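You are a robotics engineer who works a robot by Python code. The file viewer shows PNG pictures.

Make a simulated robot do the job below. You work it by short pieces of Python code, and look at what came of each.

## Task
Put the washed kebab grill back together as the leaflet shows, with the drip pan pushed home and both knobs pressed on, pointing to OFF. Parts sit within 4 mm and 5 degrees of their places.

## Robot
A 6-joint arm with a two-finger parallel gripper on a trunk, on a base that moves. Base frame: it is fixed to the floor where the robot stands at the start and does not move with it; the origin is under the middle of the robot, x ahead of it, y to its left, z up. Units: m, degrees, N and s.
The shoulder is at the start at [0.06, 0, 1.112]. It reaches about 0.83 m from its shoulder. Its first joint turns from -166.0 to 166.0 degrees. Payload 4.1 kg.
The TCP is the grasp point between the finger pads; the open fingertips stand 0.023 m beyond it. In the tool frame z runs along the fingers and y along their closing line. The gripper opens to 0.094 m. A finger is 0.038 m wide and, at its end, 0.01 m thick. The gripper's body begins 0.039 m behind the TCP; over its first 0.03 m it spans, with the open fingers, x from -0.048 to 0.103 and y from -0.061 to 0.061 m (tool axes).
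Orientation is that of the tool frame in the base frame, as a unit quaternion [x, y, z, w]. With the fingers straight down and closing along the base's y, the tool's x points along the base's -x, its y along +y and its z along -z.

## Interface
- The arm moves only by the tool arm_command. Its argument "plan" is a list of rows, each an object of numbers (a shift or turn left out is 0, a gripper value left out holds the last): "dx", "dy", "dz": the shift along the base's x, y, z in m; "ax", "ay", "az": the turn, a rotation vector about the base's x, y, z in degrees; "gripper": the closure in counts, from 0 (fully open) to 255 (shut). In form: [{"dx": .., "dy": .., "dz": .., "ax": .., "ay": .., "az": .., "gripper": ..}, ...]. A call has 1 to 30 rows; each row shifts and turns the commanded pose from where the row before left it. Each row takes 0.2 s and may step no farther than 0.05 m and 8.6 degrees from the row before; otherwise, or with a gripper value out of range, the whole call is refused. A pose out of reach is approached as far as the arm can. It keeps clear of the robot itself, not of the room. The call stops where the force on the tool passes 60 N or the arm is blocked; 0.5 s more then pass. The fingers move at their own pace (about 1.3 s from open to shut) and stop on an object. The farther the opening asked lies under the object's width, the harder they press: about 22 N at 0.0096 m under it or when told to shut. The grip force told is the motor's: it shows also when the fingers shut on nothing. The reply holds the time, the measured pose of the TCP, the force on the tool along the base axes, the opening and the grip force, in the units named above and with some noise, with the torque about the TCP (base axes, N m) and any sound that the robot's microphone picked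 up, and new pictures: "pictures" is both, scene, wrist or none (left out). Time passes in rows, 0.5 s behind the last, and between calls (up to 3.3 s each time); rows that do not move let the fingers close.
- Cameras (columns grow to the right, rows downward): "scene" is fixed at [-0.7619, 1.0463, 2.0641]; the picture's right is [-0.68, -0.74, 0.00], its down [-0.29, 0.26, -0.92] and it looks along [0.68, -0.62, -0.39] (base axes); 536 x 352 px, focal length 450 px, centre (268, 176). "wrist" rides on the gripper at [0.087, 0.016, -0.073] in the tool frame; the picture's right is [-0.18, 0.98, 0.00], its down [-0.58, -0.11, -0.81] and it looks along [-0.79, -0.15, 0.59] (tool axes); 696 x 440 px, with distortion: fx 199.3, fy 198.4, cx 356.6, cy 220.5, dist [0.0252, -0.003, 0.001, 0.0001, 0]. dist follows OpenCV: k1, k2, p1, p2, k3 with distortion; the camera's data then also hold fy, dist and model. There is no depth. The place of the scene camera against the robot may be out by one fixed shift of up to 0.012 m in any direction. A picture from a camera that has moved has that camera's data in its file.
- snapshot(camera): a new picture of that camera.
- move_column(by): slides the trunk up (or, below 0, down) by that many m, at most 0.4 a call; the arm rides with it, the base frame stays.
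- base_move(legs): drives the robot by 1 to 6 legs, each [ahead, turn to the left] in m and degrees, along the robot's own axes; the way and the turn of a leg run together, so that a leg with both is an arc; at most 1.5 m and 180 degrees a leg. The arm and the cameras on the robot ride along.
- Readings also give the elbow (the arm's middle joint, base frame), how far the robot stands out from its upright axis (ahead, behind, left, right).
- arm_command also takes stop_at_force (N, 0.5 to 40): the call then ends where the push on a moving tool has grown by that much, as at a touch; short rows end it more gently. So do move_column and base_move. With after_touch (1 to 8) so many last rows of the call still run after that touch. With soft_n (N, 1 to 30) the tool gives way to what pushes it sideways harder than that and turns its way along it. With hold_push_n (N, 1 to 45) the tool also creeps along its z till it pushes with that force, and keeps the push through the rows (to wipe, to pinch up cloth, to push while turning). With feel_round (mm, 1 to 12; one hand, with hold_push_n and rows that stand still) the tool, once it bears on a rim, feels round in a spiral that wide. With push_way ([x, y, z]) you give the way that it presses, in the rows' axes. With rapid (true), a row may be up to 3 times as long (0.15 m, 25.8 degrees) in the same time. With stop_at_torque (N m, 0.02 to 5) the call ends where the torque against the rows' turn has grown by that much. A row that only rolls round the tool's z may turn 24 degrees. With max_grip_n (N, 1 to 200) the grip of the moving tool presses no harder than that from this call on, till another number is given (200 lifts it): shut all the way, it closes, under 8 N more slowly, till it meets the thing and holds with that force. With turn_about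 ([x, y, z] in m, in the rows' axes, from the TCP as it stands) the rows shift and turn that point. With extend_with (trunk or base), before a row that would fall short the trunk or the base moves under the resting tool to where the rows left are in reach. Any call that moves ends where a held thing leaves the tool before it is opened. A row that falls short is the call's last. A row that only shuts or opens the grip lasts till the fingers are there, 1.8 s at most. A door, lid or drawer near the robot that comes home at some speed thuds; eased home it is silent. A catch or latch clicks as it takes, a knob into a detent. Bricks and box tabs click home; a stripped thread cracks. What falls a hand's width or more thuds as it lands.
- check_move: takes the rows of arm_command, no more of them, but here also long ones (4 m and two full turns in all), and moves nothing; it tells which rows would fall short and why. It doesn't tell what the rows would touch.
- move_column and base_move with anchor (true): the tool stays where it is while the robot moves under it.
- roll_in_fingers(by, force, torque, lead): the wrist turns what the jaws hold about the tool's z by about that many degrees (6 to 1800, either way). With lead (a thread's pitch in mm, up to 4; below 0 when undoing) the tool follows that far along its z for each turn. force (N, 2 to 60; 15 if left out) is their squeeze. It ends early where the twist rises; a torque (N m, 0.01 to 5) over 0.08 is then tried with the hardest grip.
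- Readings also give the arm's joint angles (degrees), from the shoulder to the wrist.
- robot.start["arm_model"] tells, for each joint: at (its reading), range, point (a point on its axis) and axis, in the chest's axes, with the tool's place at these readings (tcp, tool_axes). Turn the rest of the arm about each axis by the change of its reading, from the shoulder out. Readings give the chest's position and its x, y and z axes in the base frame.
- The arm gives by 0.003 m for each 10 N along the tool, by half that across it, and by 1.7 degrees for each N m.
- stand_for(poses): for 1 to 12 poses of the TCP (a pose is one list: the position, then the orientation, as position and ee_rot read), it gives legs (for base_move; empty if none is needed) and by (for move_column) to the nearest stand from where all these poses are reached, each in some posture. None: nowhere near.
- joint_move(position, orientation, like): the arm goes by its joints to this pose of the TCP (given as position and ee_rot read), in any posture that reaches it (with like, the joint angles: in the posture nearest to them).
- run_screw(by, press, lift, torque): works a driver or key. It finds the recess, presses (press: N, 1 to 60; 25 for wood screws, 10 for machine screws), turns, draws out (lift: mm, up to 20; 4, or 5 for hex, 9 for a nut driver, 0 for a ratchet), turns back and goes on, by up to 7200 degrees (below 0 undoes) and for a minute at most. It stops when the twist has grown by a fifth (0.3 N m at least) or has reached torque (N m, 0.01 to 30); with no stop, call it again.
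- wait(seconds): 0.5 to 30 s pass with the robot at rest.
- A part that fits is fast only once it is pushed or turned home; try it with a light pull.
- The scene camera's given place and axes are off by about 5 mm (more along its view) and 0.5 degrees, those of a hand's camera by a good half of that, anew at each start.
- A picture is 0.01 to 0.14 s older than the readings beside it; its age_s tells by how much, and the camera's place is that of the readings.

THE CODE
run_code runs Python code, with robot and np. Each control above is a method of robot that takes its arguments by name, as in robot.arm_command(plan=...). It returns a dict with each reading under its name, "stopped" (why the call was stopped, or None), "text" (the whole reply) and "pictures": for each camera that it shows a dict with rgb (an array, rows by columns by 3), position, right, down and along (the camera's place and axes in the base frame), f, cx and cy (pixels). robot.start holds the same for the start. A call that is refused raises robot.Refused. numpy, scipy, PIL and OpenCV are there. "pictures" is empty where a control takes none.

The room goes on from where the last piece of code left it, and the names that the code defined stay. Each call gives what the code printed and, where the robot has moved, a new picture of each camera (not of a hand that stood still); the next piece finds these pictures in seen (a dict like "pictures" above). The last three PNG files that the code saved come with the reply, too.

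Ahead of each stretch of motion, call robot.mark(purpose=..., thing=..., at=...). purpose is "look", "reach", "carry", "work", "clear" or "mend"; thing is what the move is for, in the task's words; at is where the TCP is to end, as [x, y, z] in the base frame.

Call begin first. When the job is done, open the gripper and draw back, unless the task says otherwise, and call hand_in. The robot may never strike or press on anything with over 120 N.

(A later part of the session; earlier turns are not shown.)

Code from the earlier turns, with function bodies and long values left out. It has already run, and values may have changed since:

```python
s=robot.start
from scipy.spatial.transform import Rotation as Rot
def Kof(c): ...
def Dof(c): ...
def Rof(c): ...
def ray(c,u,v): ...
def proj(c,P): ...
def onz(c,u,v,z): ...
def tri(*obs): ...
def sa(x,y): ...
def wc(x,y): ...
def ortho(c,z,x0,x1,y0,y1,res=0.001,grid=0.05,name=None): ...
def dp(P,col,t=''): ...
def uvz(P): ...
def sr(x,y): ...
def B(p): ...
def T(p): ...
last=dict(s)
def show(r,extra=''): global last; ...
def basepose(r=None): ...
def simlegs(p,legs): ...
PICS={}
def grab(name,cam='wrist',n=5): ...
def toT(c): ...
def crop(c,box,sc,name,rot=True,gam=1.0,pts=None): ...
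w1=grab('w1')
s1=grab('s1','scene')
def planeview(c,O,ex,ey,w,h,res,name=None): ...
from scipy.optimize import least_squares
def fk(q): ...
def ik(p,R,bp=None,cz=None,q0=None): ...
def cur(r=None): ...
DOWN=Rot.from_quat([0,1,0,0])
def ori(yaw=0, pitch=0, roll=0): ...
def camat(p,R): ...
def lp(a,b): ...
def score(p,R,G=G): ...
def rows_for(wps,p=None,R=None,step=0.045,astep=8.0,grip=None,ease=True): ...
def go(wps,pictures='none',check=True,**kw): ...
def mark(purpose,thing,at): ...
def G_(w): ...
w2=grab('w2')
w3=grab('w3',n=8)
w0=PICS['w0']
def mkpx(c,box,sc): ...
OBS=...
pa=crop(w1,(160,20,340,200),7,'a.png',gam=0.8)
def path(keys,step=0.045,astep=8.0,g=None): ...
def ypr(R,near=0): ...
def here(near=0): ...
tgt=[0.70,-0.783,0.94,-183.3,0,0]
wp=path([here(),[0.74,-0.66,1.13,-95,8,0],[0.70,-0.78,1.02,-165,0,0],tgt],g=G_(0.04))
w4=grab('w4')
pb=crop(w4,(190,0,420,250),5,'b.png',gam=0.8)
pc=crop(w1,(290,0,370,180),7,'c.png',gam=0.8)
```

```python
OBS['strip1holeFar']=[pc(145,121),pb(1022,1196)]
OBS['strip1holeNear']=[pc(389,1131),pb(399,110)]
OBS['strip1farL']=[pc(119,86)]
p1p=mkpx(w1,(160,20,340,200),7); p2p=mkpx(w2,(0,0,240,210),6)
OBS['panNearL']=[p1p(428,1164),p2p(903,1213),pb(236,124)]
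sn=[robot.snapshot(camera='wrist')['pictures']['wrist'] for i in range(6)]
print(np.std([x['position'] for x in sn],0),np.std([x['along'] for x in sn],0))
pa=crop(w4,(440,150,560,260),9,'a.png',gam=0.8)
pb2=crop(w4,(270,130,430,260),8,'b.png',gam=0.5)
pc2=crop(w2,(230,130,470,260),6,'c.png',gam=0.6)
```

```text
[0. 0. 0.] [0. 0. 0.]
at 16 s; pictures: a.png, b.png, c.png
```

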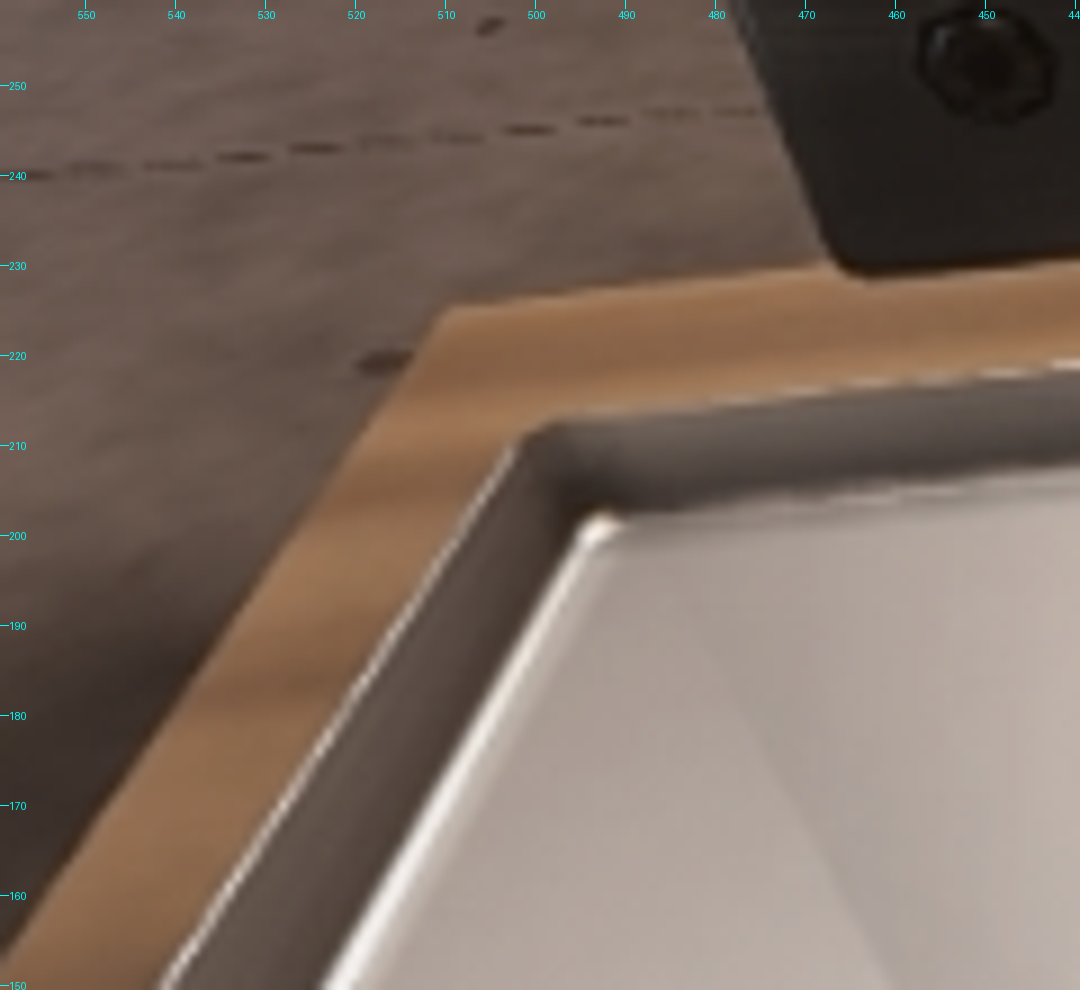

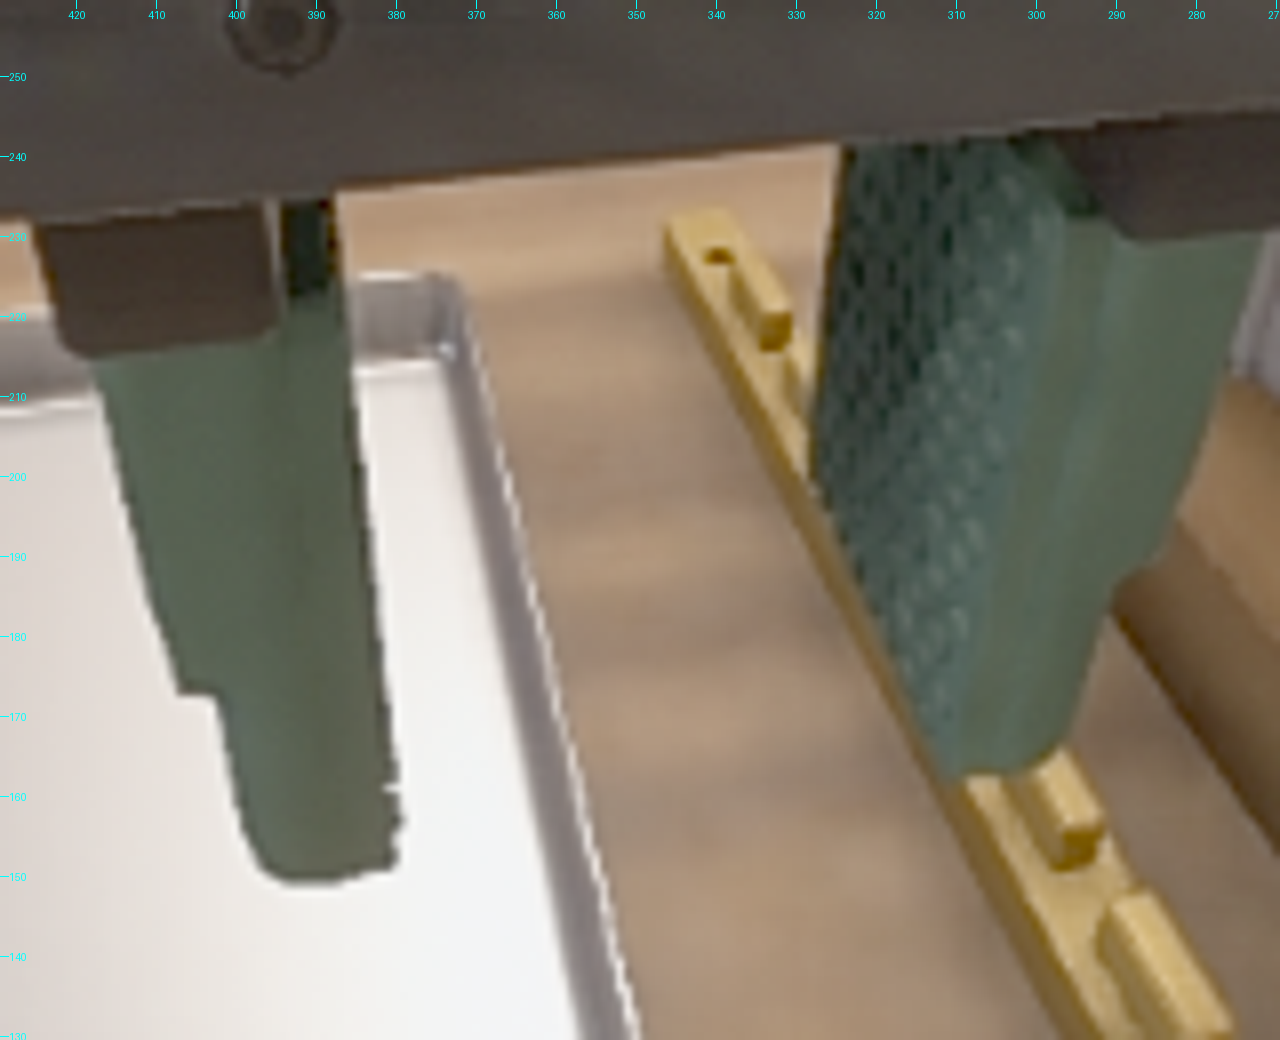

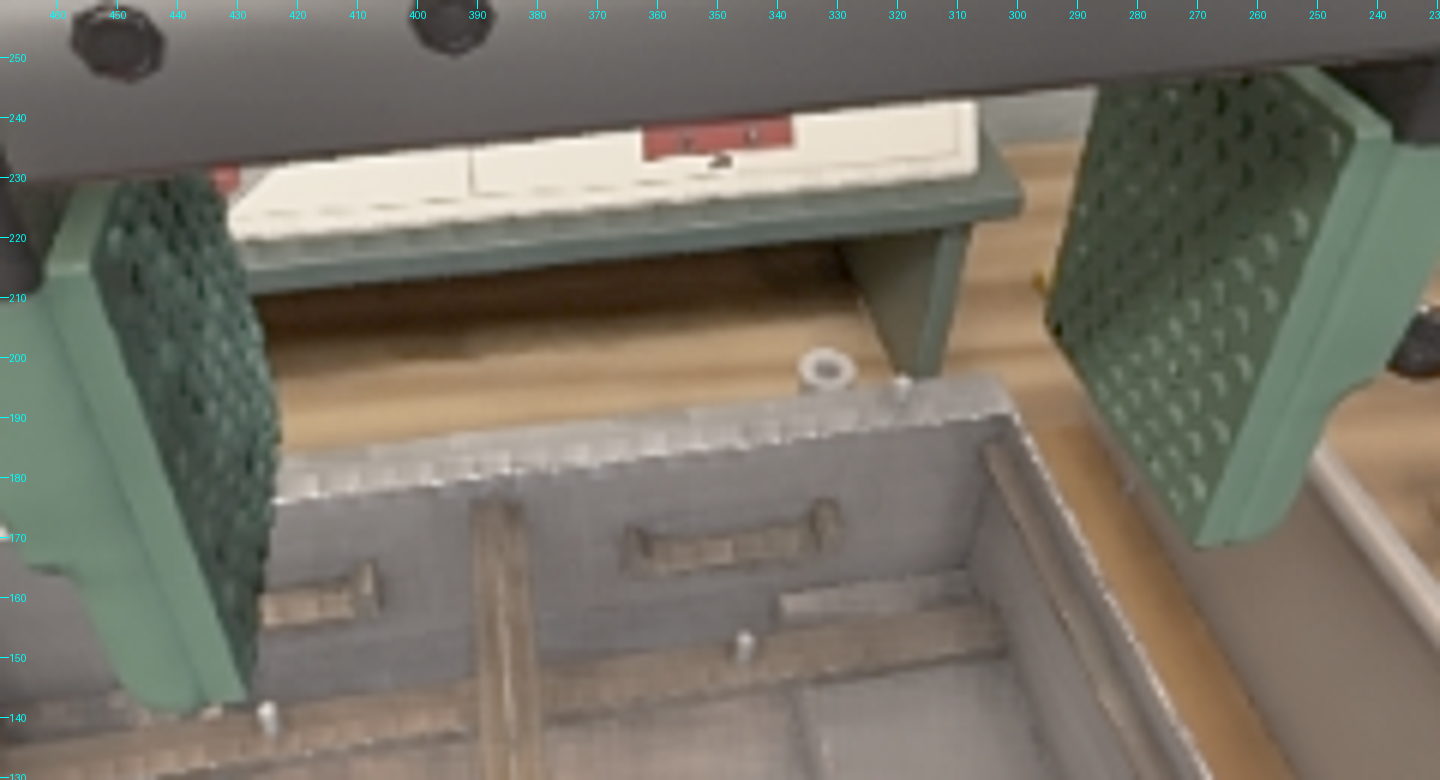

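```python
OBS['panNearR']=[p1p(1203,1055),pa(532,422)]
OBS['tableFR']=[pa(446,309),(w0,(1392-968)/2-.5,(880-465)/2-.5)]
for k,c in PICS.items(): c['name']=k
# pad corners: (opening, side(+1: tool +y), near/far/top, pixel)
FING=[(0.0943,+1,'tipN',pc2(246,701)[1:]),(0.0943,-1,'tipN',pc2(1196,547)[1:]),(0.0943,-1,'tipF',pc2(1046,322)[1:]),(0.0943,+1,'tipF',pc2(281,440)[1:]),
      (0.0943,+1,'topN',pc2(90,268)[1:]),(0.0943,-1,'topN',pc2(1356,136)[1:]),
      (0.0403,+1,'tipN',pb2(394,868)[1:]),(0.0403,-1,'tipN',pb2(948,777)[1:]),(0.0403,-1,'tipF',pb2(809,478)[1:])]
CAL=np.zeros(6)
def fix(c,x=None):
    x=CAL if x is None else x
    if c.get('fixed') or 'dist' not in c: return c
    d=dict(c); R=Rof(c)
    d['position']=np.array(c['position'])+R.T@x[:3]
    M=Rot.from_rotvec(x[3:]).as_matrix()@R; d['right'],d['down'],d['along']=M; d['fixed']=True; return d
toolcam=camat(np.zeros(3),Rot.identity())
def ba(verbose=True,sig=0.4):
    global CAL,LM
    names=[k for k,o in OBS.items() if len(o)>1]
    X0=np.array([tri(*[(fix(c),u,v) for c,u,v in OBS[k]])[0] for k in names])
    def f(x):
        cal=x[:6]; res=[cal[:3]/0.003,cal[3:]/np.radians(0.3)]
        xn,zn,xf,xt,zt_,dy=x[6:12]
        res.append([(xn-.019)/.002,(zn-.023)/.0007,(xf+xn)/.001,(xt-.019)/.003,dy/.001])
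        tc=fix(toolcam,cal)
        for op,sd,kind,uv in FING:
            P={'tipN':[xn,sd*(op/2+dy),zn],'tipF':[xf,sd*(op/2+dy),zn],'topN':[xt,sd*(op/2+dy),zt_]}[kind]
            res.append((proj(tc,P)[0]-uv)/(1.0 if kind=='tipF' else 0.6))
        cache={}
        for k,P in zip(names,x[12:].reshape(-1,3)):
            for c,u,v in OBS[k]:
                if id(c) not in cache: cache[id(c)]=fix(c,cal)
                res.append((proj(cache[id(c)],P)[0]-[u,v])/sig)
        return np.concatenate(res)
    sol=least_squares(f,np.r_[CAL,.019,.023,-.019,.019,-.02,0,X0.ravel()],loss='soft_l1',x_scale=0.001)
    CAL=sol.x[:6].copy(); LM=dict(zip(names,sol.x[12:].reshape(-1,3)))
    cov=np.linalg.inv(sol.jac.T@sol.jac); sd=np.sqrt(np.diag(cov))
    print('cam in tool',fix(toolcam)['position'],'dt',CAL[:3]*1000,'+-',sd[:3]*1000,'drot',np.degrees(CAL[3:]),'+-',np.degrees(sd[3:6]),'fing',sol.x[6:12],'rms',np.sqrt(np.mean(sol.fun**2)))
    if verbose:
        for k in names: print(k,LM[k],[np.round(proj(fix(c),LM[k])[0]-[u,v],1).tolist() for c,u,v in OBS[k]])
    return sol
sol=ba(); print(sol.fun[11:29].round(1))
```

```text
cam in tool [ 0.0869  0.0203 -0.0761] dt [ 3.6805  1.9321 -2.1559] +- [0.2501 0.8034 1.3709] drot [-0.0203  0.0466  0.0631] +- [0.0984 0.052  0.0539] fing [ 0.0174  0.0232 -0.0173  0.0168 -0.0263  0.0002] rms 0.7113742916158862
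rimFR [ 0.5471 -0.5488  0.9317] [[-0.0, 0.1], [0.0, -0.0], [0.0, -0.1]]
rimFRin [ 0.5665 -0.5481  0.9321] [[0.0, -0.2], [-0.0, 0.2]]
rimBR [ 0.8178 -0.5511  0.9313] [[0.0, -0.5], [-0.0, 0.8]]
rimBL [ 0.826  -0.1892  0.9288] [[-0.0, 0.1], [0.0, -0.1]]
rimBLin [ 0.808  -0.1888  0.9275] [[0.0, -0.4], [-0.0, 0.5]]
pinFRtop [ 0.5573 -0.5089  0.9417] [[-0.2, 0.3], [0.0, -0.3], [0.4, -0.1]]
jetRtop [ 0.6005 -0.4493  0.8681] [[0.0, -0.0], [-0.0, 0.0]]
jetLtop [ 0.6018 -0.2883  0.867 ] [[0.0, -0.1], [-0.0, 0.2]]
bpinRtop [ 0.77   -0.4516  0.8669] [[-0.2, -0.1], [0.0, 0.2], [0.5, -0.1]]
bpinLtop [ 0.774  -0.2898  0.8644] [[-0.0, 0.0], [0.0, -0.0]]
barBL [ 0.7621 -0.1949  0.8517] [[0.0, -0.1], [-0.0, 0.2]]
midribB [ 0.7996 -0.3721  0.9244] [[-0.0, 0.4], [0.0, -0.4]]
redBR [ 0.5459 -0.5479  0.8812] [[0.1, -0.1], [-0.1, 0.0], [-0.1, 0.2]]
panFarL [ 0.8266 -0.7889  0.8196] [[0.0, -0.0], [-0.0, 0.0]]
panHandle [ 0.8508 -0.8855  0.8175] [[-0.0, 0.1], [0.0, -0.1]]
guardTopNear [ 0.5457 -0.6397  0.9324] [[0.0, 0.6], [-0.0, -0.2], [-0.0, -0.4]]
guardBotNear [ 0.5451 -0.6335  0.8317] [[-0.2, -0.0], [0.0, -0.0], [0.6, 0.1]]
strip1holeFar [ 0.7833 -0.7092  0.8129] [[-0.3, -0.2], [-0.1, 0.0]]
strip1holeNear [ 0.5066 -0.7069  0.8123] [[-0.2, -0.0], [-0.2, -0.0]]
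panNearL [ 0.5114 -0.7673  0.823 ] [[-0.4, -0.6], [0.5, 0.3], [0.1, 1.6]]
panNearR [ 0.5007 -0.9614  0.8225] [[-0.6, 0.3], [-0.4, -0.2]]
tableFR [ 0.4159 -1.0108  0.7979] [[0.1, 0.1], [0.2, -0.2]]
[ 0.9  0.7 -0.2 -0.2 -0.8 -1.5  1.   1.8  0.3 -0.1  0.1  0.  -1.1  0.1  1.1 -1.   0.4  0.2]
at 16 s; pictures: none, as the robot has not moved
```

```python
def tcp_of(c):
    R=Rot.from_matrix(Rof(c).T@Rof(toolcam)); return c['position']-R.apply(toolcam['position']),R
for c in (w2,w3,w4):
    p,R=tcp_of(c); print(p,np.round(ypr(R),2))
def settled():
    return tcp_of(toT(robot.snapshot(camera='wrist')['pictures']['wrist']))
go([([0.70,-0.7795,0.838],ori(-183.4))],step=0.035)
p,R=settled(); print(p,np.round(ypr(R),2))
go([([0.70,-0.7795,0.818],None)],step=0.002,stop_at_force=3)
p,R=settled(); print(p,np.round(ypr(R),2))
```

```text
[ 0.629  -0.3998  1.1594] [ 0.13 -3.21 -0.27]
[ 0.8437 -0.4198  1.2196] [-4.96 27.63 -2.55]
[ 0.7015 -0.7843  0.9363] [176.31   0.35   0.05]
t 17.1 uvz [ 0.6999 -0.7814  0.8375] zax [-0.005 -0.007 -1.   ] xax [ 0.998 -0.055 -0.005] F [ 0.   0.  -0.1] M [ 0.02 -0.04 -0.01] open 0.0403 gf 0.1 q [43.8, 66.4, 0.0, 63.5, -0.5, 50.1, 140.2] stop None 
   joints allow a turn about the tool's z of [30.0, -310.0]
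   >> ["joints allow a turn about the tool's z of: [30.0, -310.0]"]
[ 0.6998 -0.7805  0.837 ] [176.87   0.18   0.26]
t 19.0 uvz [ 0.7002 -0.7799  0.8265] zax [-0.003 -0.008 -1.   ] xax [ 0.998 -0.055 -0.003] F [-0.6 -0.8  0.8] M [-0.04  0.    0.  ] open 0.0403 gf 0.0 q [43.6, 67.7, 0.0, 63.1, -0.5, 49.2, 140.3] stop stopped in row 7: the force on the tool changed by as much as was asked; the commanded pose now lies on the row's line, as far along as the tool got 
   joints allow a turn about the tool's z of [30.0, -310.0]
   stopped in row 7 the force on the tool changed by as much as was asked; the commanded pose now lies on the row's line, as far along as the tool got
   >> ["joints allow a turn about the tool's z of: [30.0, -310.0]", "stopped in row 7: the force on the tool changed by as much as was asked; the commanded pose now lies on the row's line, as far along as the tool got"]
[ 0.7004 -0.7797  0.8266] [176.95   0.18   0.47]
at 19 s; pictures: scene, wrist
```

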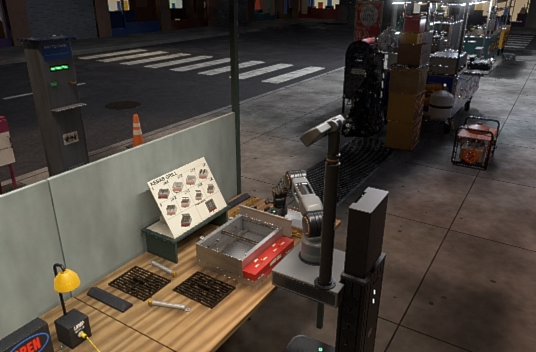

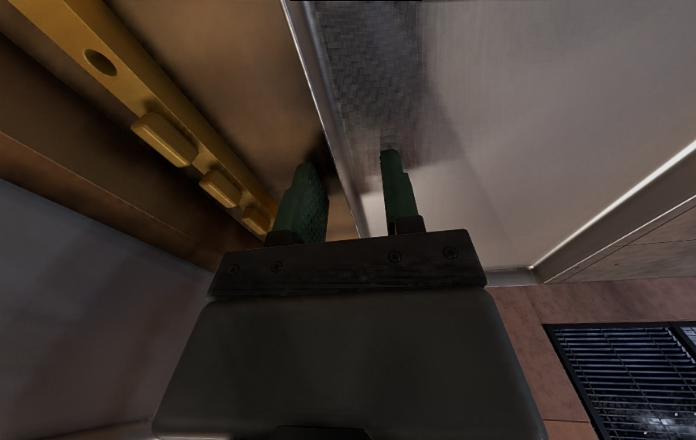

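```python
def act(rows,**kw):
    rr=[]
    for x in rows:
        d=B([x.get('u',0),x.get('v',0),x.get('z',0)]); a=B(x.get('rot',[0,0,0]))
        row=dict(dx=float(d[0]),dy=float(d[1]),dz=float(d[2]),ax=float(a[0]),ay=float(a[1]),az=float(a[2]))
        if 'g' in x: row['gripper']=int(x['g'])
        rr.append(row)
    r=robot.arm_command(plan=rr,**kw); show(r); return r
def show(r,extra=''):
    global last
    last=r; p,R=cur(r)
    print('t',r['clock'],'uvz',p,'ypr',np.round(ypr(R),2),'F',T(r['contact_force']).round(1),'M',T(r['wrist_torque']).round(2),'open',r['opening'],'gf',r['grip_force'],'q',r['joint angles'],'cz',r['chest position'][2],'stop',r['stopped'] and r['stopped'][:90],extra)
    for l in r['text'].split('\n'):
        k=l.split(':')[0]
        if k not in s and not k.startswith(('joints allow','stopped in row')): print('   >>',l[:300])
def go(wps,pictures='none',check=True,**kw):
    st={k:kw.pop(k) for k in('step','astep') if k in kw}
    rows=rows_for(wps,**st)
    if check:
        t=robot.check_move(plan=rows[:30])['text']
        if 'every row is in reach' not in t: print('CHECK',t); raise RuntimeError('not in reach')
    for i in range(0,len(rows),30):
        r=robot.arm_command(plan=rows[i:i+30],**kw); show(r)
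        if r['stopped']: break
    return r
act([dict(z=0.0015),dict(g=255)])
w5=grab('w5')
mark('carry','drip pan',[0.45,-0.474,0.832])
act([dict(z=0.005),dict(z=0.01),dict(z=0.01),dict(z=0.01),{},{},{}])
w6=grab('w6')
```

```text
t 20.1 uvz [ 0.7004 -0.7807  0.8282] ypr [176.74   0.15   0.33] F [0.1 0.1 0.1] M [ 0.1   0.02 -0.09] open 0.0031 gf 22.0 q [43.7, 67.6, 0.0, 63.1, -0.4, 49.4, 140.3] cz 1.1119 stop None 
t 21.6 uvz [ 0.7019 -0.7796  0.8644] ypr [176.97  -0.03  -0.23] F [ 0.9  0.7 -3.4] M [ 0.3  -0.08 -0.01] open 0.0031 gf 22.0 q [43.7, 63.0, 0.0, 65.2, 0.1, 51.9, 139.9] cz 1.1119 stop None 
   >> mean force: [0.03, -0.42, -3.2]
at 22 s; pictures: scene, wrist
```

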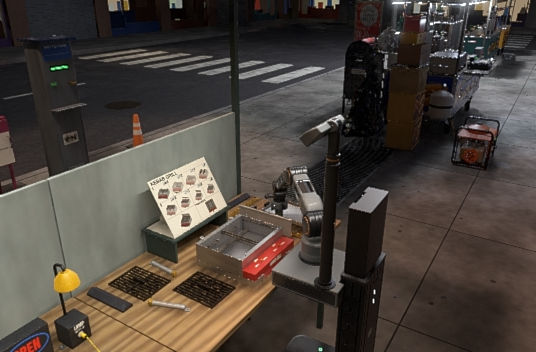

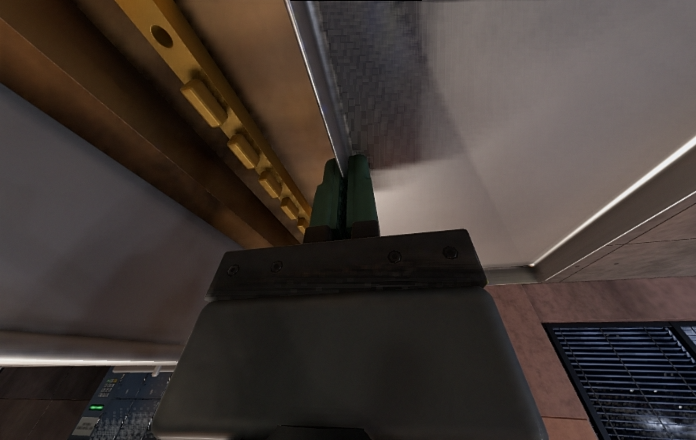

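```python
a=w5['rgb'].astype(float).mean(2); b=w6['rgb'].astype(float).mean(2)
ov=np.stack([a,b,b],2).clip(0,255).astype(np.uint8)
c=dict(w6); c['rgb']=ov
pa=crop(c,(400,100,696,310),5,'a.png',gam=0.7)
pb=crop(w6,(270,0,400,200),6,'b.png',gam=0.6)
pc=crop(w6,(400,100,696,310),5,'c.png',gam=0.7)
```

```text
at 22 s; pictures: a.png, b.png, c.png
```

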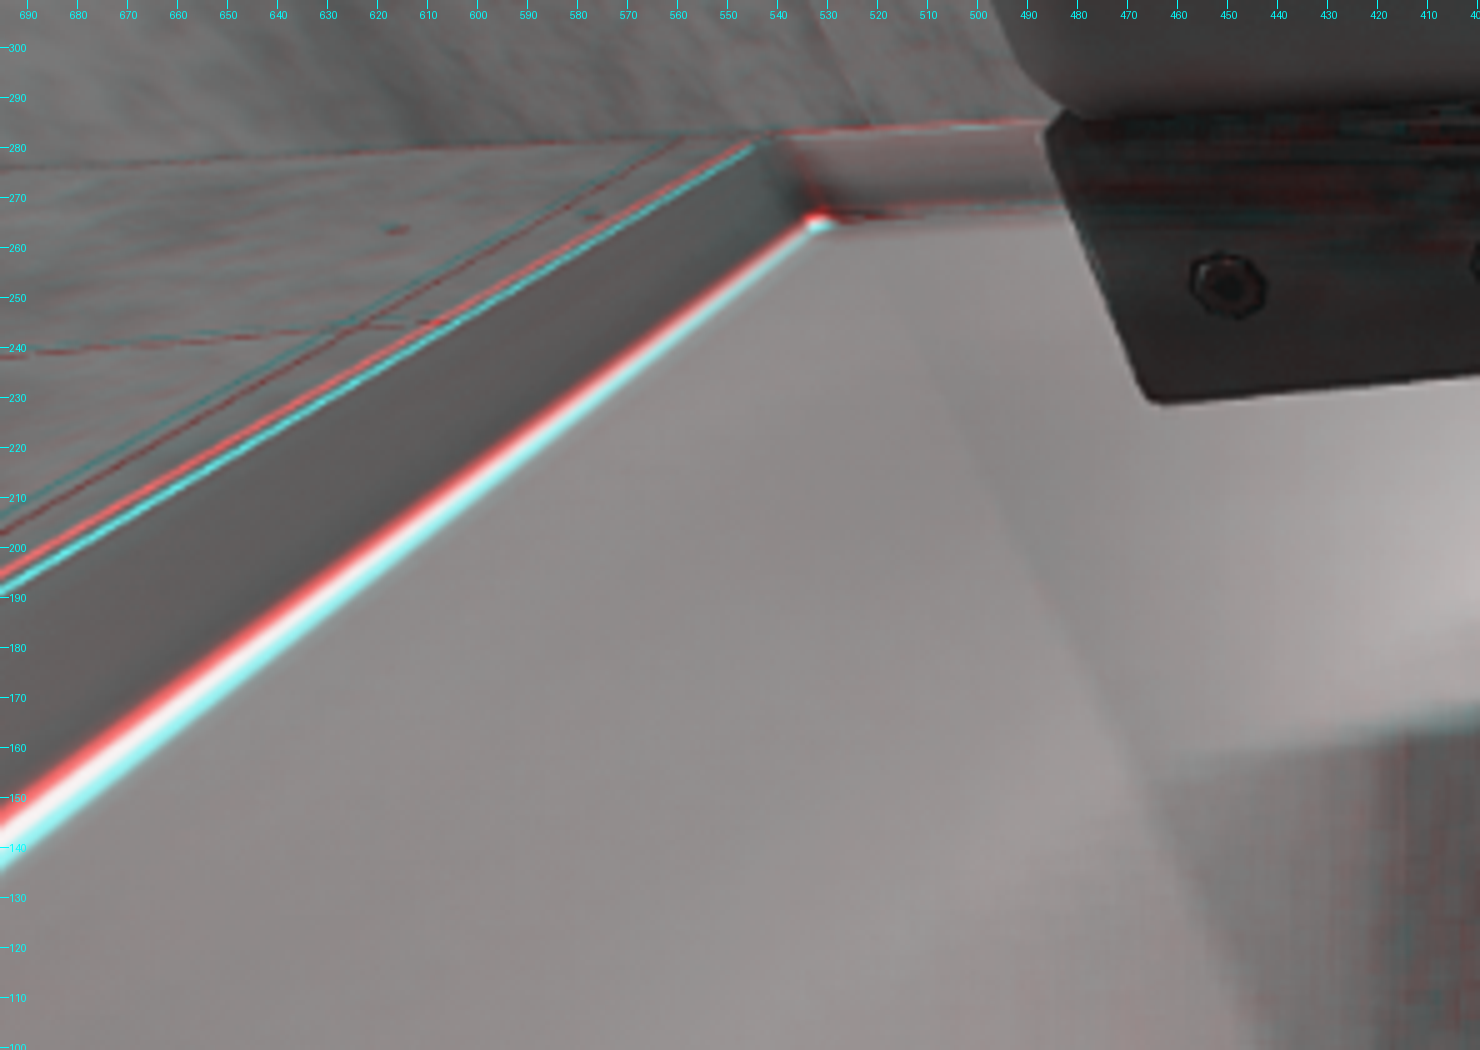

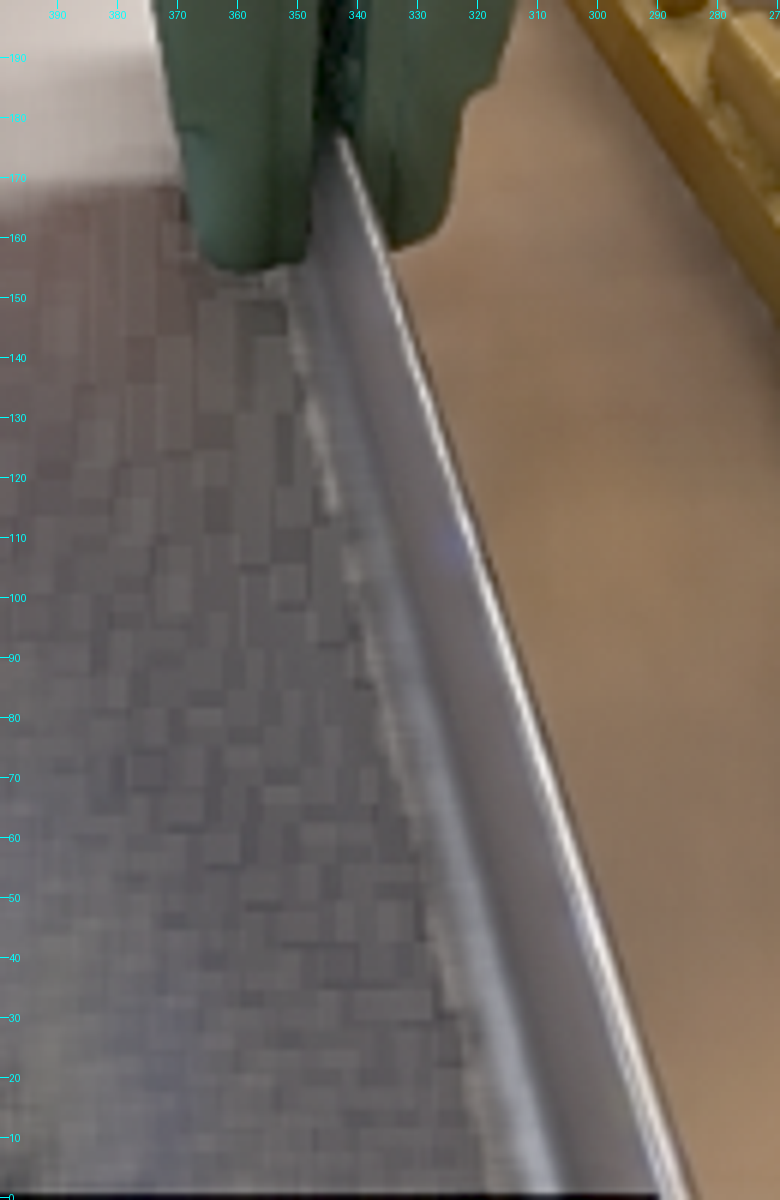

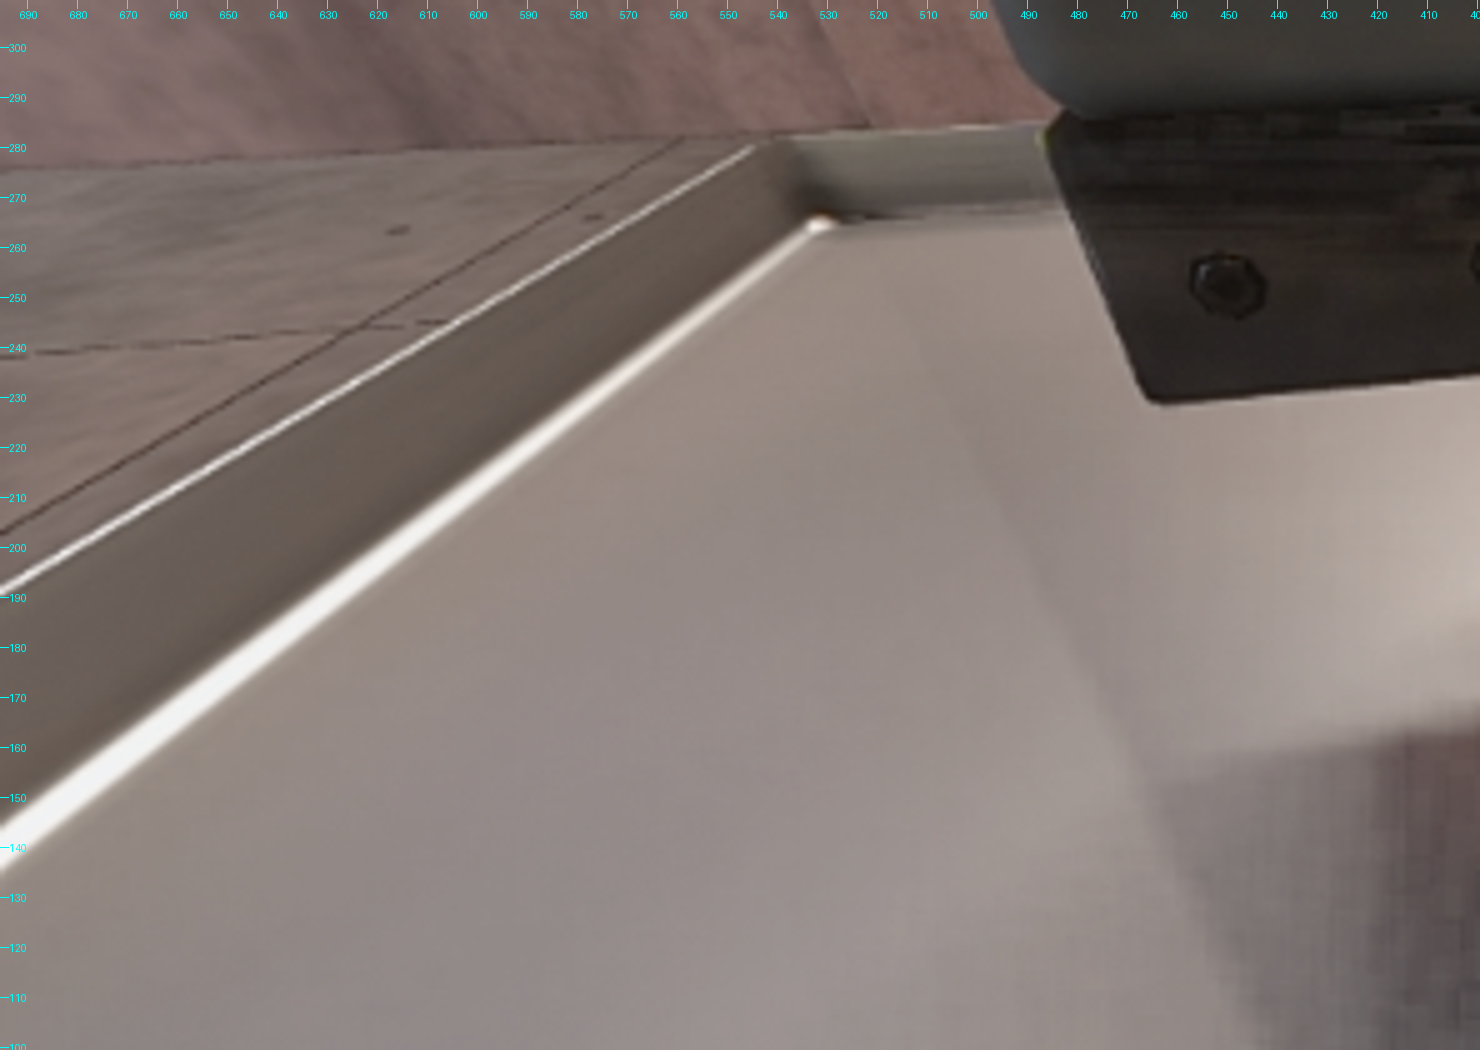

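```python
# pan in tool frame, from the pose at the grip
pg,Rg=tcp_of(w5)
r=robot.base_move(legs=[[-0.34,0]]); show(r); print(basepose())
print(T(r['position']))
def eased(keys,step=0.045,astep=8.0,g=None,ramp=2):
    from scipy.interpolate import PchipInterpolator
    K=np.array(keys,float)
    d=np.maximum(np.linalg.norm(np.diff(K[:,:3],axis=0),axis=1)/step,np.linalg.norm(np.diff(K[:,3:],axis=0),axis=1)/astep)
    t=np.r_[0,np.cumsum(np.maximum(d,1e-3))]; f=PchipInterpolator(t,K)
    tt=np.linspace(0,t[-1],400); Q=f(tt); Rs=[ori(*q[3:]) for q in Q]
    ds=np.array([max(np.linalg.norm(Q[i+1,:3]-Q[i,:3])/step,np.degrees((Rs[i+1]*Rs[i].inv()).magnitude())/astep) for i in range(399)])
    S=np.r_[0,np.cumsum(ds)]
    n=1
    while True:
        w=np.array([min(1,(i+1)/(ramp+1),(n-i)/(ramp+1)) for i in range(n)])
        if w.sum()>=S[-1]*1.005: break
        n+=1
    Q=f(np.interp(np.cumsum(w)/w.sum()*S[-1],S,tt))
    o=dict(step=0.0499,astep=8.59)
    if g is not None: o['g']=g
    return [(q[:3],ori(*q[3:]),o) for q in Q]
h=here(-183)
keys=[h,[0.345,-0.755,0.965,-140,0,0],[0.315,-0.66,0.985,-92,0,0],[0.285,-0.53,0.975,-40,0,0],[0.275,-0.472,0.93,-8,0,0],[0.275,-0.470,0.885,0,0,0]]
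wp=eased(keys,step=0.03,astep=8.3); print(len(wp))
PANC=np.array([[x,y,z] for x in(-0.19,0.126) for y in (0,0.2) for z in(0.028,0.007)]+[[0.16,0.08,0.028],[0.16,0.12,0.028]])
for p,R,o in wp:
    C=p+R.apply(PANC); print(p,np.round(ypr(R,-90)[0]),'umax %.3f umin %.3f zmin %.3f'%(C[:,0].max(),C[:,0].min(),C[:,2].min()),C[C[:,0].argmax()],ik(p,R,q0=[40,30,0,100,0,50,70])[0])
```

```text
t 23.8 uvz [ 0.6508 -0.7787  0.8658] ypr [176.86   0.05   0.46] F [ 0.3 -0.3 -0.1] M [-0.02 -0.02  0.01] open 0.0 gf 16.4 q [43.5, 62.7, 0.0, 65.6, -0.6, 51.5, 140.5] cz 1.1118 stop stopped in leg 1: the held thing left the tool; the commanded pose is now the measured one 
   >> stopped in leg 1: the held thing left the tool; the commanded pose is now the measured one
[ 0.1656 -0.3824  0.5231]
[ 0.6508 -0.7787  0.8658]
31
[ 0.6413 -0.7787  0.8686] -183.0 umax 0.797 umin 0.442 zmin 0.841 [ 0.7971 -0.8668  0.8411] [ 44.1  61.1   0.   68.3  -0.5  50.4 139.6]
[ 0.6224 -0.7786  0.8742] -182.0 umax 0.779 umin 0.425 zmin 0.846 [ 0.7793 -0.8649  0.8467] [ 45.4  58.    0.   73.4  -0.4  48.4 137.6]
[ 0.5941 -0.7783  0.8827] -181.0 umax 0.753 umin 0.401 zmin 0.855 [ 0.7529 -0.8609  0.8551] [ 47.5  53.7   0.   80.2  -0.4  45.8 134.1]
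[ 0.5658 -0.7778  0.8911] -179.0 umax 0.728 umin 0.376 zmin 0.863 [ 0.7276 -0.8956  0.8637] [ 49.8  49.8   0.   86.3  -0.3  43.7 130.2]
[ 0.5375 -0.777   0.8996] -177.0 umax 0.703 umin 0.348 zmin 0.872 [ 0.7035 -0.8888  0.8721] [ 52.2  46.1   0.   91.8  -0.3  41.9 125.6]
[ 0.5093 -0.776   0.9082] -175.0 umax 0.680 umin 0.320 zmin 0.880 [ 0.68   -0.8803  0.8806] [ 54.7  42.6   0.   96.7  -0.2  40.5 120.5]
[ 0.4811 -0.7746  0.9168] -171.0 umax 0.657 umin 0.293 zmin 0.889 [ 0.6571 -0.8696  0.8891] [ 57.4  39.3   0.  101.2  -0.2  39.4 114.7]
[ 0.4529 -0.7727  0.9256] -168.0 umax 0.635 umin 0.267 zmin 0.898 [ 0.6346 -0.8563  0.8978] [ 60.3  36.1   0.  105.3  -0.1  38.6 108.1]
[ 0.4249 -0.7703  0.9346] -163.0 umax 0.613 umin 0.243 zmin 0.907 [ 0.6125 -0.8397  0.9067] [ 63.3  32.9   0.  109.   -0.   38.  100.6]
[ 0.397  -0.7671  0.9439] -158.0 umax 0.590 umin 0.221 zmin 0.916 [ 0.5904 -0.8182  0.916 ] [ 66.5  29.8   0.  112.4  -0.   37.8  91.9]
[ 0.3697 -0.7626  0.9538] -151.0 umax 0.577 umin 0.204 zmin 0.926 [ 0.5774 -0.8754  0.9259] [ 69.8  26.6   0.  115.7  -0.   37.8  81.5]
[ 0.3492 -0.7569  0.9627] -143.0 umax 0.571 umin 0.198 zmin 0.935 [ 0.5709 -0.8391  0.9347] [ 72.3  23.8   0.  118.2  -0.   38.   70.8]
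[ 0.3385 -0.7485  0.9693] -134.0 umax 0.570 umin 0.206 zmin 0.941 [ 0.5696 -0.7983  0.9413] [ 73.4  21.4   0.  120.6  -0.   38.   61.5]
[ 0.3323 -0.7344  0.9744] -126.0 umax 0.568 umin 0.220 zmin 0.946 [ 0.5681 -0.7509  0.9464] [ 73.7  18.6   0.  123.8  -0.   37.6  53. ]
[ 0.3277 -0.7179  0.9784] -118.0 umax 0.563 umin 0.238 zmin 0.950 [ 0.5635 -0.7006  0.9504] [ 73.6  15.7   0.  127.3  -0.   37.   44.9]
[ 0.3239 -0.7001  0.9816] -110.0 umax 0.555 umin 0.259 zmin 0.954 [ 0.5548 -0.6495  0.9536] [ 73.4  12.7   0.  130.9  -0.   36.4  37. ]
[ 0.3201 -0.6817  0.9839] -102.0 umax 0.541 umin 0.282 zmin 0.956 [ 0.5415 -0.5988  0.9559] [ 73.    9.7   0.  134.6  -0.   35.7  29.2]
[ 0.3159 -0.6633  0.985 ] -94.0 umax 0.523 umin 0.304 zmin 0.957 [ 0.5232 -0.5498  0.957 ] [ 72.7   6.8   0.  138.3  -0.   34.9  21.3]
[ 0.3109 -0.6445  0.9848] -85.0 umax 0.526 umin 0.301 zmin 0.957 [ 0.5257 -0.8176  0.9568] [ 72.5   4.    0.  142.   -0.   34.   13.3]
[ 0.3057 -0.6239  0.9841] -77.0 umax 0.543 umin 0.278 zmin 0.956 [ 0.5429 -0.7647  0.9561] [ 72.2   0.8   0.  146.1  -0.   33.1   5.5]
[ 0.3005 -0.6022  0.9829] -69.0 umax 0.555 umin 0.255 zmin 0.955 [ 0.5554 -0.7078  0.9549] [ 71.7  -0.1   0.  147.   -0.   35.6  -2.2]
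[ 0.2955 -0.5803  0.9812] -61.0 umax 0.563 umin 0.234 zmin 0.953 [ 0.5628 -0.6487  0.9532] [ 71.1  -0.1   0.  147.   -0.   38.7  -9.8]
[ 0.2909 -0.5592  0.9791] -53.0 umax 0.565 umin 0.214 zmin 0.951 [ 0.5652 -0.5889  0.9511] [ 70.3   0.1   0.  147.   -0.   41.5 -17.1]
[ 0.2869 -0.5397  0.9766] -44.0 umax 0.563 umin 0.197 zmin 0.949 [ 0.5626 -0.5301  0.9486] [ 69.3   0.5   0.  147.   -0.   43.7 -24.3]
[ 0.2835 -0.5221  0.9732] -36.0 umax 0.555 umin 0.182 zmin 0.945 [ 0.555  -0.4734  0.9452] [ 68.1   1.4   0.  147.   -0.   45.2 -31.3]
[ 0.2803 -0.5044  0.9661] -28.0 umax 0.542 umin 0.169 zmin 0.938 [ 0.5421 -0.4176  0.9381] [ 66.5   3.7   0.  147.   -0.   45.5 -37.9]
[ 0.2774 -0.4877  0.9551] -20.0 umax 0.524 umin 0.154 zmin 0.927 [ 0.5242 -0.3646  0.9271] [ 64.5   7.6   0.  147.   -0.   44.1 -44. ]
[ 0.2753 -0.475   0.9396] -12.0 umax 0.502 umin 0.135 zmin 0.912 [ 0.5022 -0.3179  0.9116] [ 62.5  13.5   0.  147.   -0.   40.3 -50.2]
[ 0.275  -0.4708  0.9145] -4.0 umax 0.480 umin 0.121 zmin 0.887 [ 0.4795 -0.2857  0.8865] [ 61.5  22.2   0.  147.   -0.   32.1 -56.7]
[ 0.275  -0.4701  0.8948] -1.0 umax 0.469 umin 0.117 zmin 0.867 [ 0.4695 -0.2744  0.8668] [ 61.3  28.6   0.  147.   -0.   25.3 -59.5]
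[ 0.275 -0.47   0.885] -0.0 umax 0.465 umin 0.115 zmin 0.857 [ 0.465 -0.47   0.857] [ 61.3  31.7   0.  147.   -0.   21.8 -60.8]
at 24 s; pictures: scene, wrist
```

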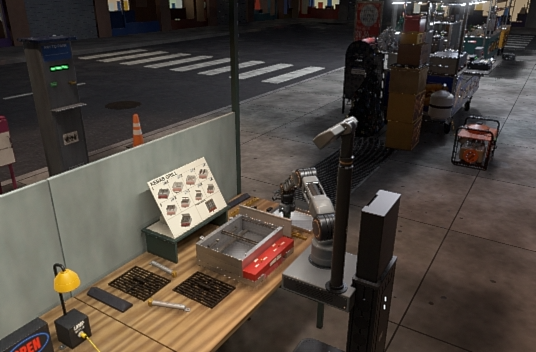

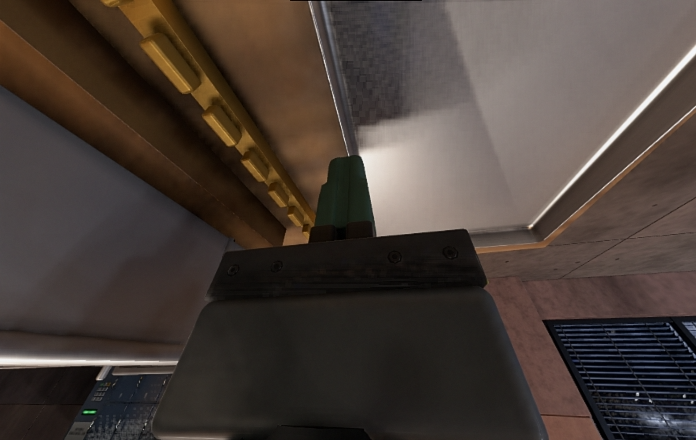

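```python
w7=grab('w7'); s2=grab('s2','scene')
ortho(fix(w7),0.8215,0.42,0.78,-1.04,-0.66,res=0.0004,grid=0.02,name='a.png')
pb=crop(s2,(225,180,325,250),12,'b.png',rot=False,gam=0.8)
```

```text
at 24 s; pictures: a.png, b.png
```

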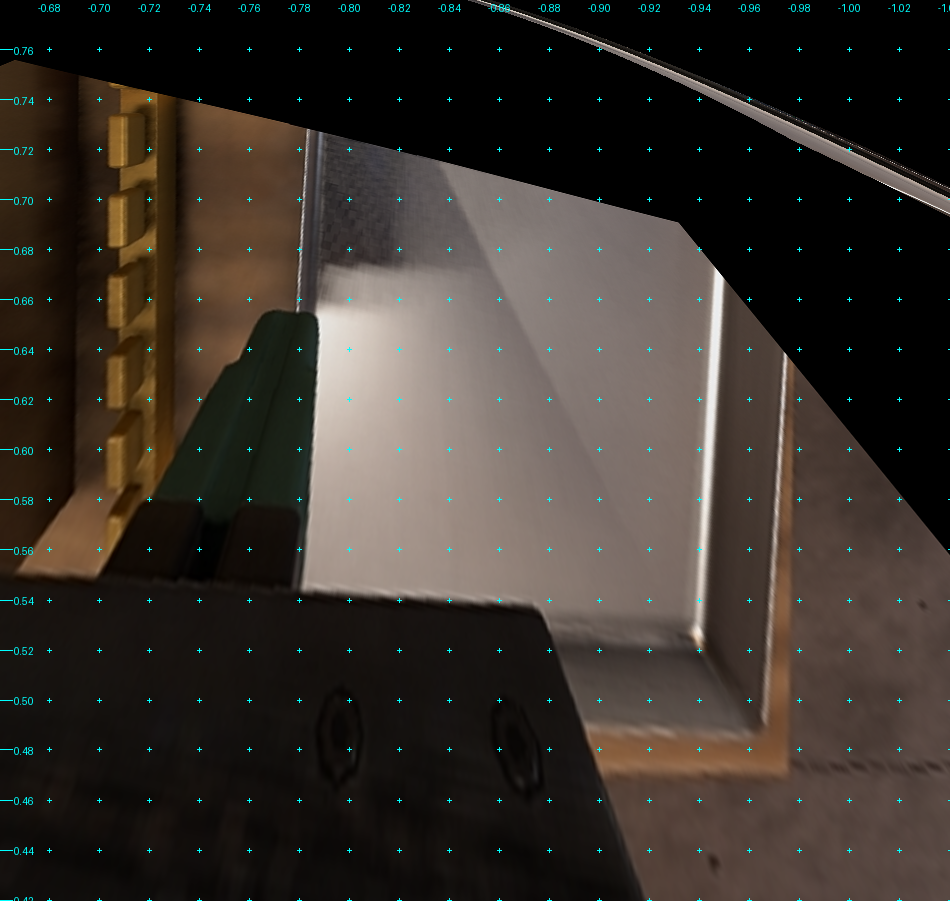

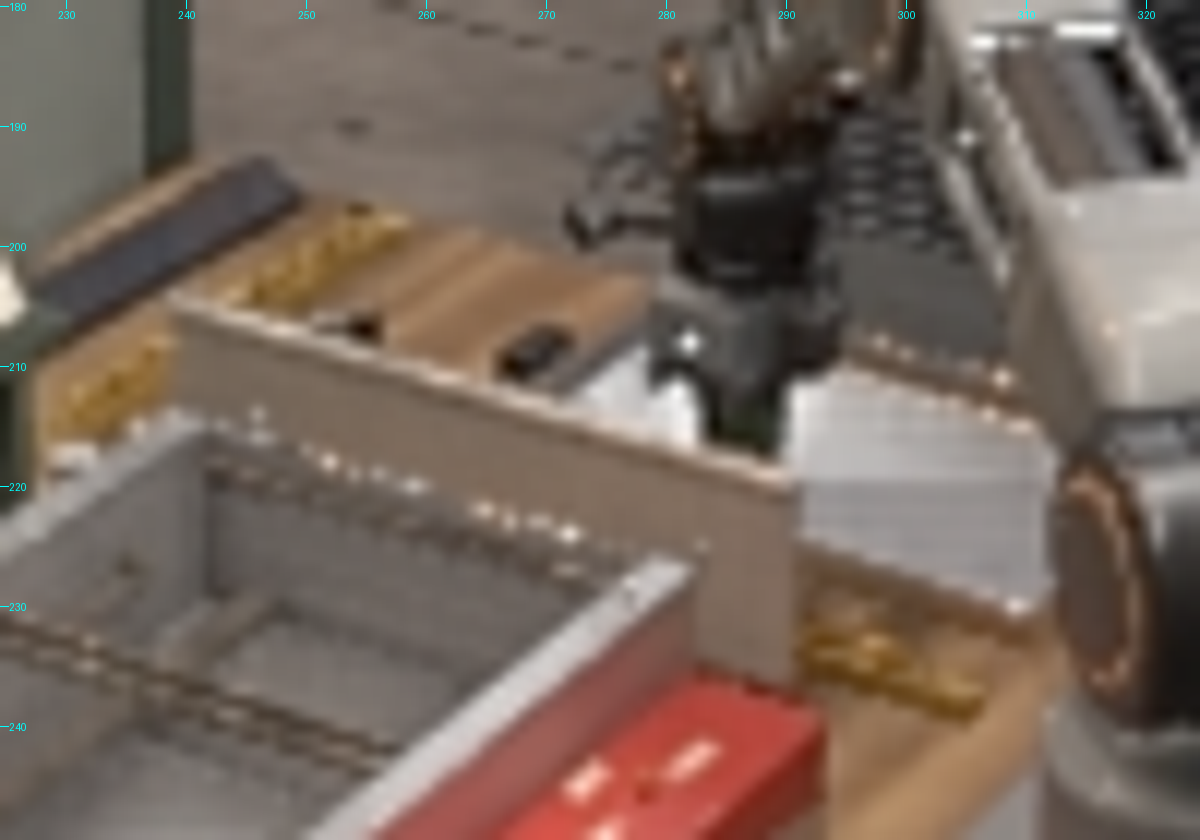

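```python
pa=crop(s1,(260,100,420,352),5,'a.png',rot=False,gam=0.55)
```

```text
at 24 s; pictures: a.png
```

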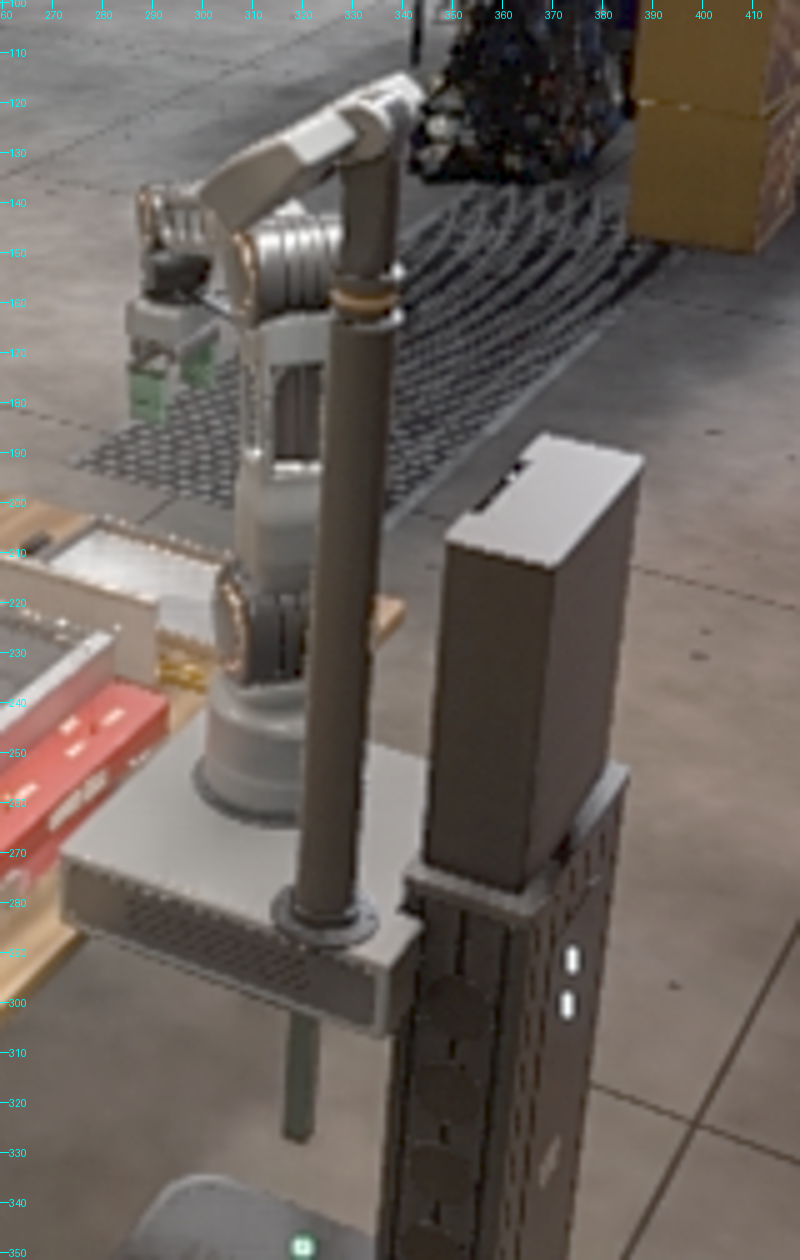

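```python
bp1=np.array([0.2172,-0.3823,0.55])
def rob(P,bp=bp1): return Rot.from_euler('z',-bp[2],degrees=True).apply(np.array(P)-[bp[0],bp[1],0])
for z in (0.92,0.93,0.94):
    print(z,'armbase',rob(onz(*pa(272,785),z)),'FL',rob(onz(*pa(61,852),z)),'RL',rob(onz(*pa(388,967),z)),'mast',rob(onz(*pa(325,912),z)))
P=onz(*pa(61,852),0.93); o,d_=ray(*pa(62,920)); print('FL bottom',rob(o+d_*(P[1]-o[1])/d_[1]))
for z in(0.2,0.25,0.3): print('base front corner',z,rob(onz(*pa(165,1185),z)),rob(onz(*pa(230,1178),z)),rob(onz(*pa(110,1260),z)))
print('leg foot',onz(*pa(297,1140),0))
for z in (0.93,0.96):print('column top',rob(onz(*pa(405,873),z)),rob(onz(*pa(528,905),z)),rob(onz(*pa(628,768),z)))
print('mid legs',onz(w0,(1392-305)/2,(880-870)/2,0.4),onz(w0,(1392-325)/2,(880-770)/2,0.6))
for px in [(305,870),(325,770),(245,870),(268,795)]:
    o,d_=ray(w0,(1392-px[0])/2,(880-px[1])/2); print(o+d_*(0.48-o[0])/d_[0])
```

```text
0.92 armbase [ 0.0816 -0.0217  0.92  ] FL [0.1943 0.17   0.92  ] RL [-0.1151  0.1725  0.92  ] mast [-0.0406  0.1309  0.92  ]
0.93 armbase [ 0.0753 -0.0075  0.93  ] FL [0.1869 0.1825 0.93  ] RL [-0.1197  0.185   0.93  ] mast [-0.0459  0.1438  0.93  ]
0.94 armbase [0.0689 0.0067 0.94  ] FL [0.1796 0.1951 0.94  ] RL [-0.1243  0.1975  0.94  ] mast [-0.0512  0.1567  0.94  ]
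FL bottom [0.1856 0.1825 0.8592]
base front corner 0.2 [ 0.2822 -0.2212  0.2   ] [ 0.2228 -0.27    0.2   ] [ 0.2799 -0.0871  0.2   ]
base front corner 0.25 [ 0.2574 -0.1722  0.25  ] [ 0.1995 -0.2198  0.25  ] [ 0.255  -0.0417  0.25  ]
base front corner 0.3 [ 0.2325 -0.1233  0.3   ] [ 0.1762 -0.1695  0.3   ] [0.2302 0.0036 0.3   ]
leg foot [ 0.4946 -0.959   0.    ]
column top [-0.0817  0.0578  0.93  ] [-0.1878  0.0475  0.93  ] [-0.1948 -0.2024  0.93  ]
column top [-0.0967  0.0987  0.96  ] [-0.1999  0.0887  0.96  ] [-0.2067 -0.1546  0.96  ]
mid legs [0.4944 0.1275 0.4   ] [0.5118 0.025  0.6   ]
[0.48   0.1092 0.4364]
[ 0.48   -0.0043  0.6585]
[0.48   0.1314 0.5219]
[0.48   0.0452 0.6624]
at 24 s; pictures: none, as the robot has not moved
```

```python
mark('mend','drip pan',[0.824,-0.888,0.828])
h=here(-183)
go(eased([h,[0.68,-0.77,0.98,-155,0,0],[0.765,-0.665,1.02,-93,0,0]],g=G_(0.062),ramp=1))
legs=[[0,-87],[0.19,0],[0.065,86.5]]
print(simlegs(basepose(),legs))
r=robot.base_move(legs=legs); show(r); print(basepose())
w8=grab('w8')
ortho(fix(w8),0.8205,0.70,0.98,-1.02,-0.76,res=0.0003,grid=0.02,name='a.png');
```

```text
t 26.9 uvz [ 0.7668 -0.6662  1.0177] ypr [-93.09   0.23  -0.11] F [-0.3  1.3  0.3] M [-0.01  0.04  0.  ] open 0.0621 gf 0.1 q [28.2, 55.2, 0.0, 52.0, -0.2, 72.9, 65.3] cz 1.1118 stop None 
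[ 0.2219 -0.6134  0.0286]
t 35.6 uvz [ 0.8175 -0.9061  1.0186] ypr [-94.07   0.23  -0.11] F [-0.5  0.3  0.1] M [-0.01  0.01 -0.03] open 0.0621 gf 0.1 q [28.2, 55.0, 0.0, 52.2, -0.2, 72.8, 65.3] cz 1.111 stop None 
[ 0.225  -0.6096 -0.6323]
at 36 s; pictures: scene, wrist, a.png
```

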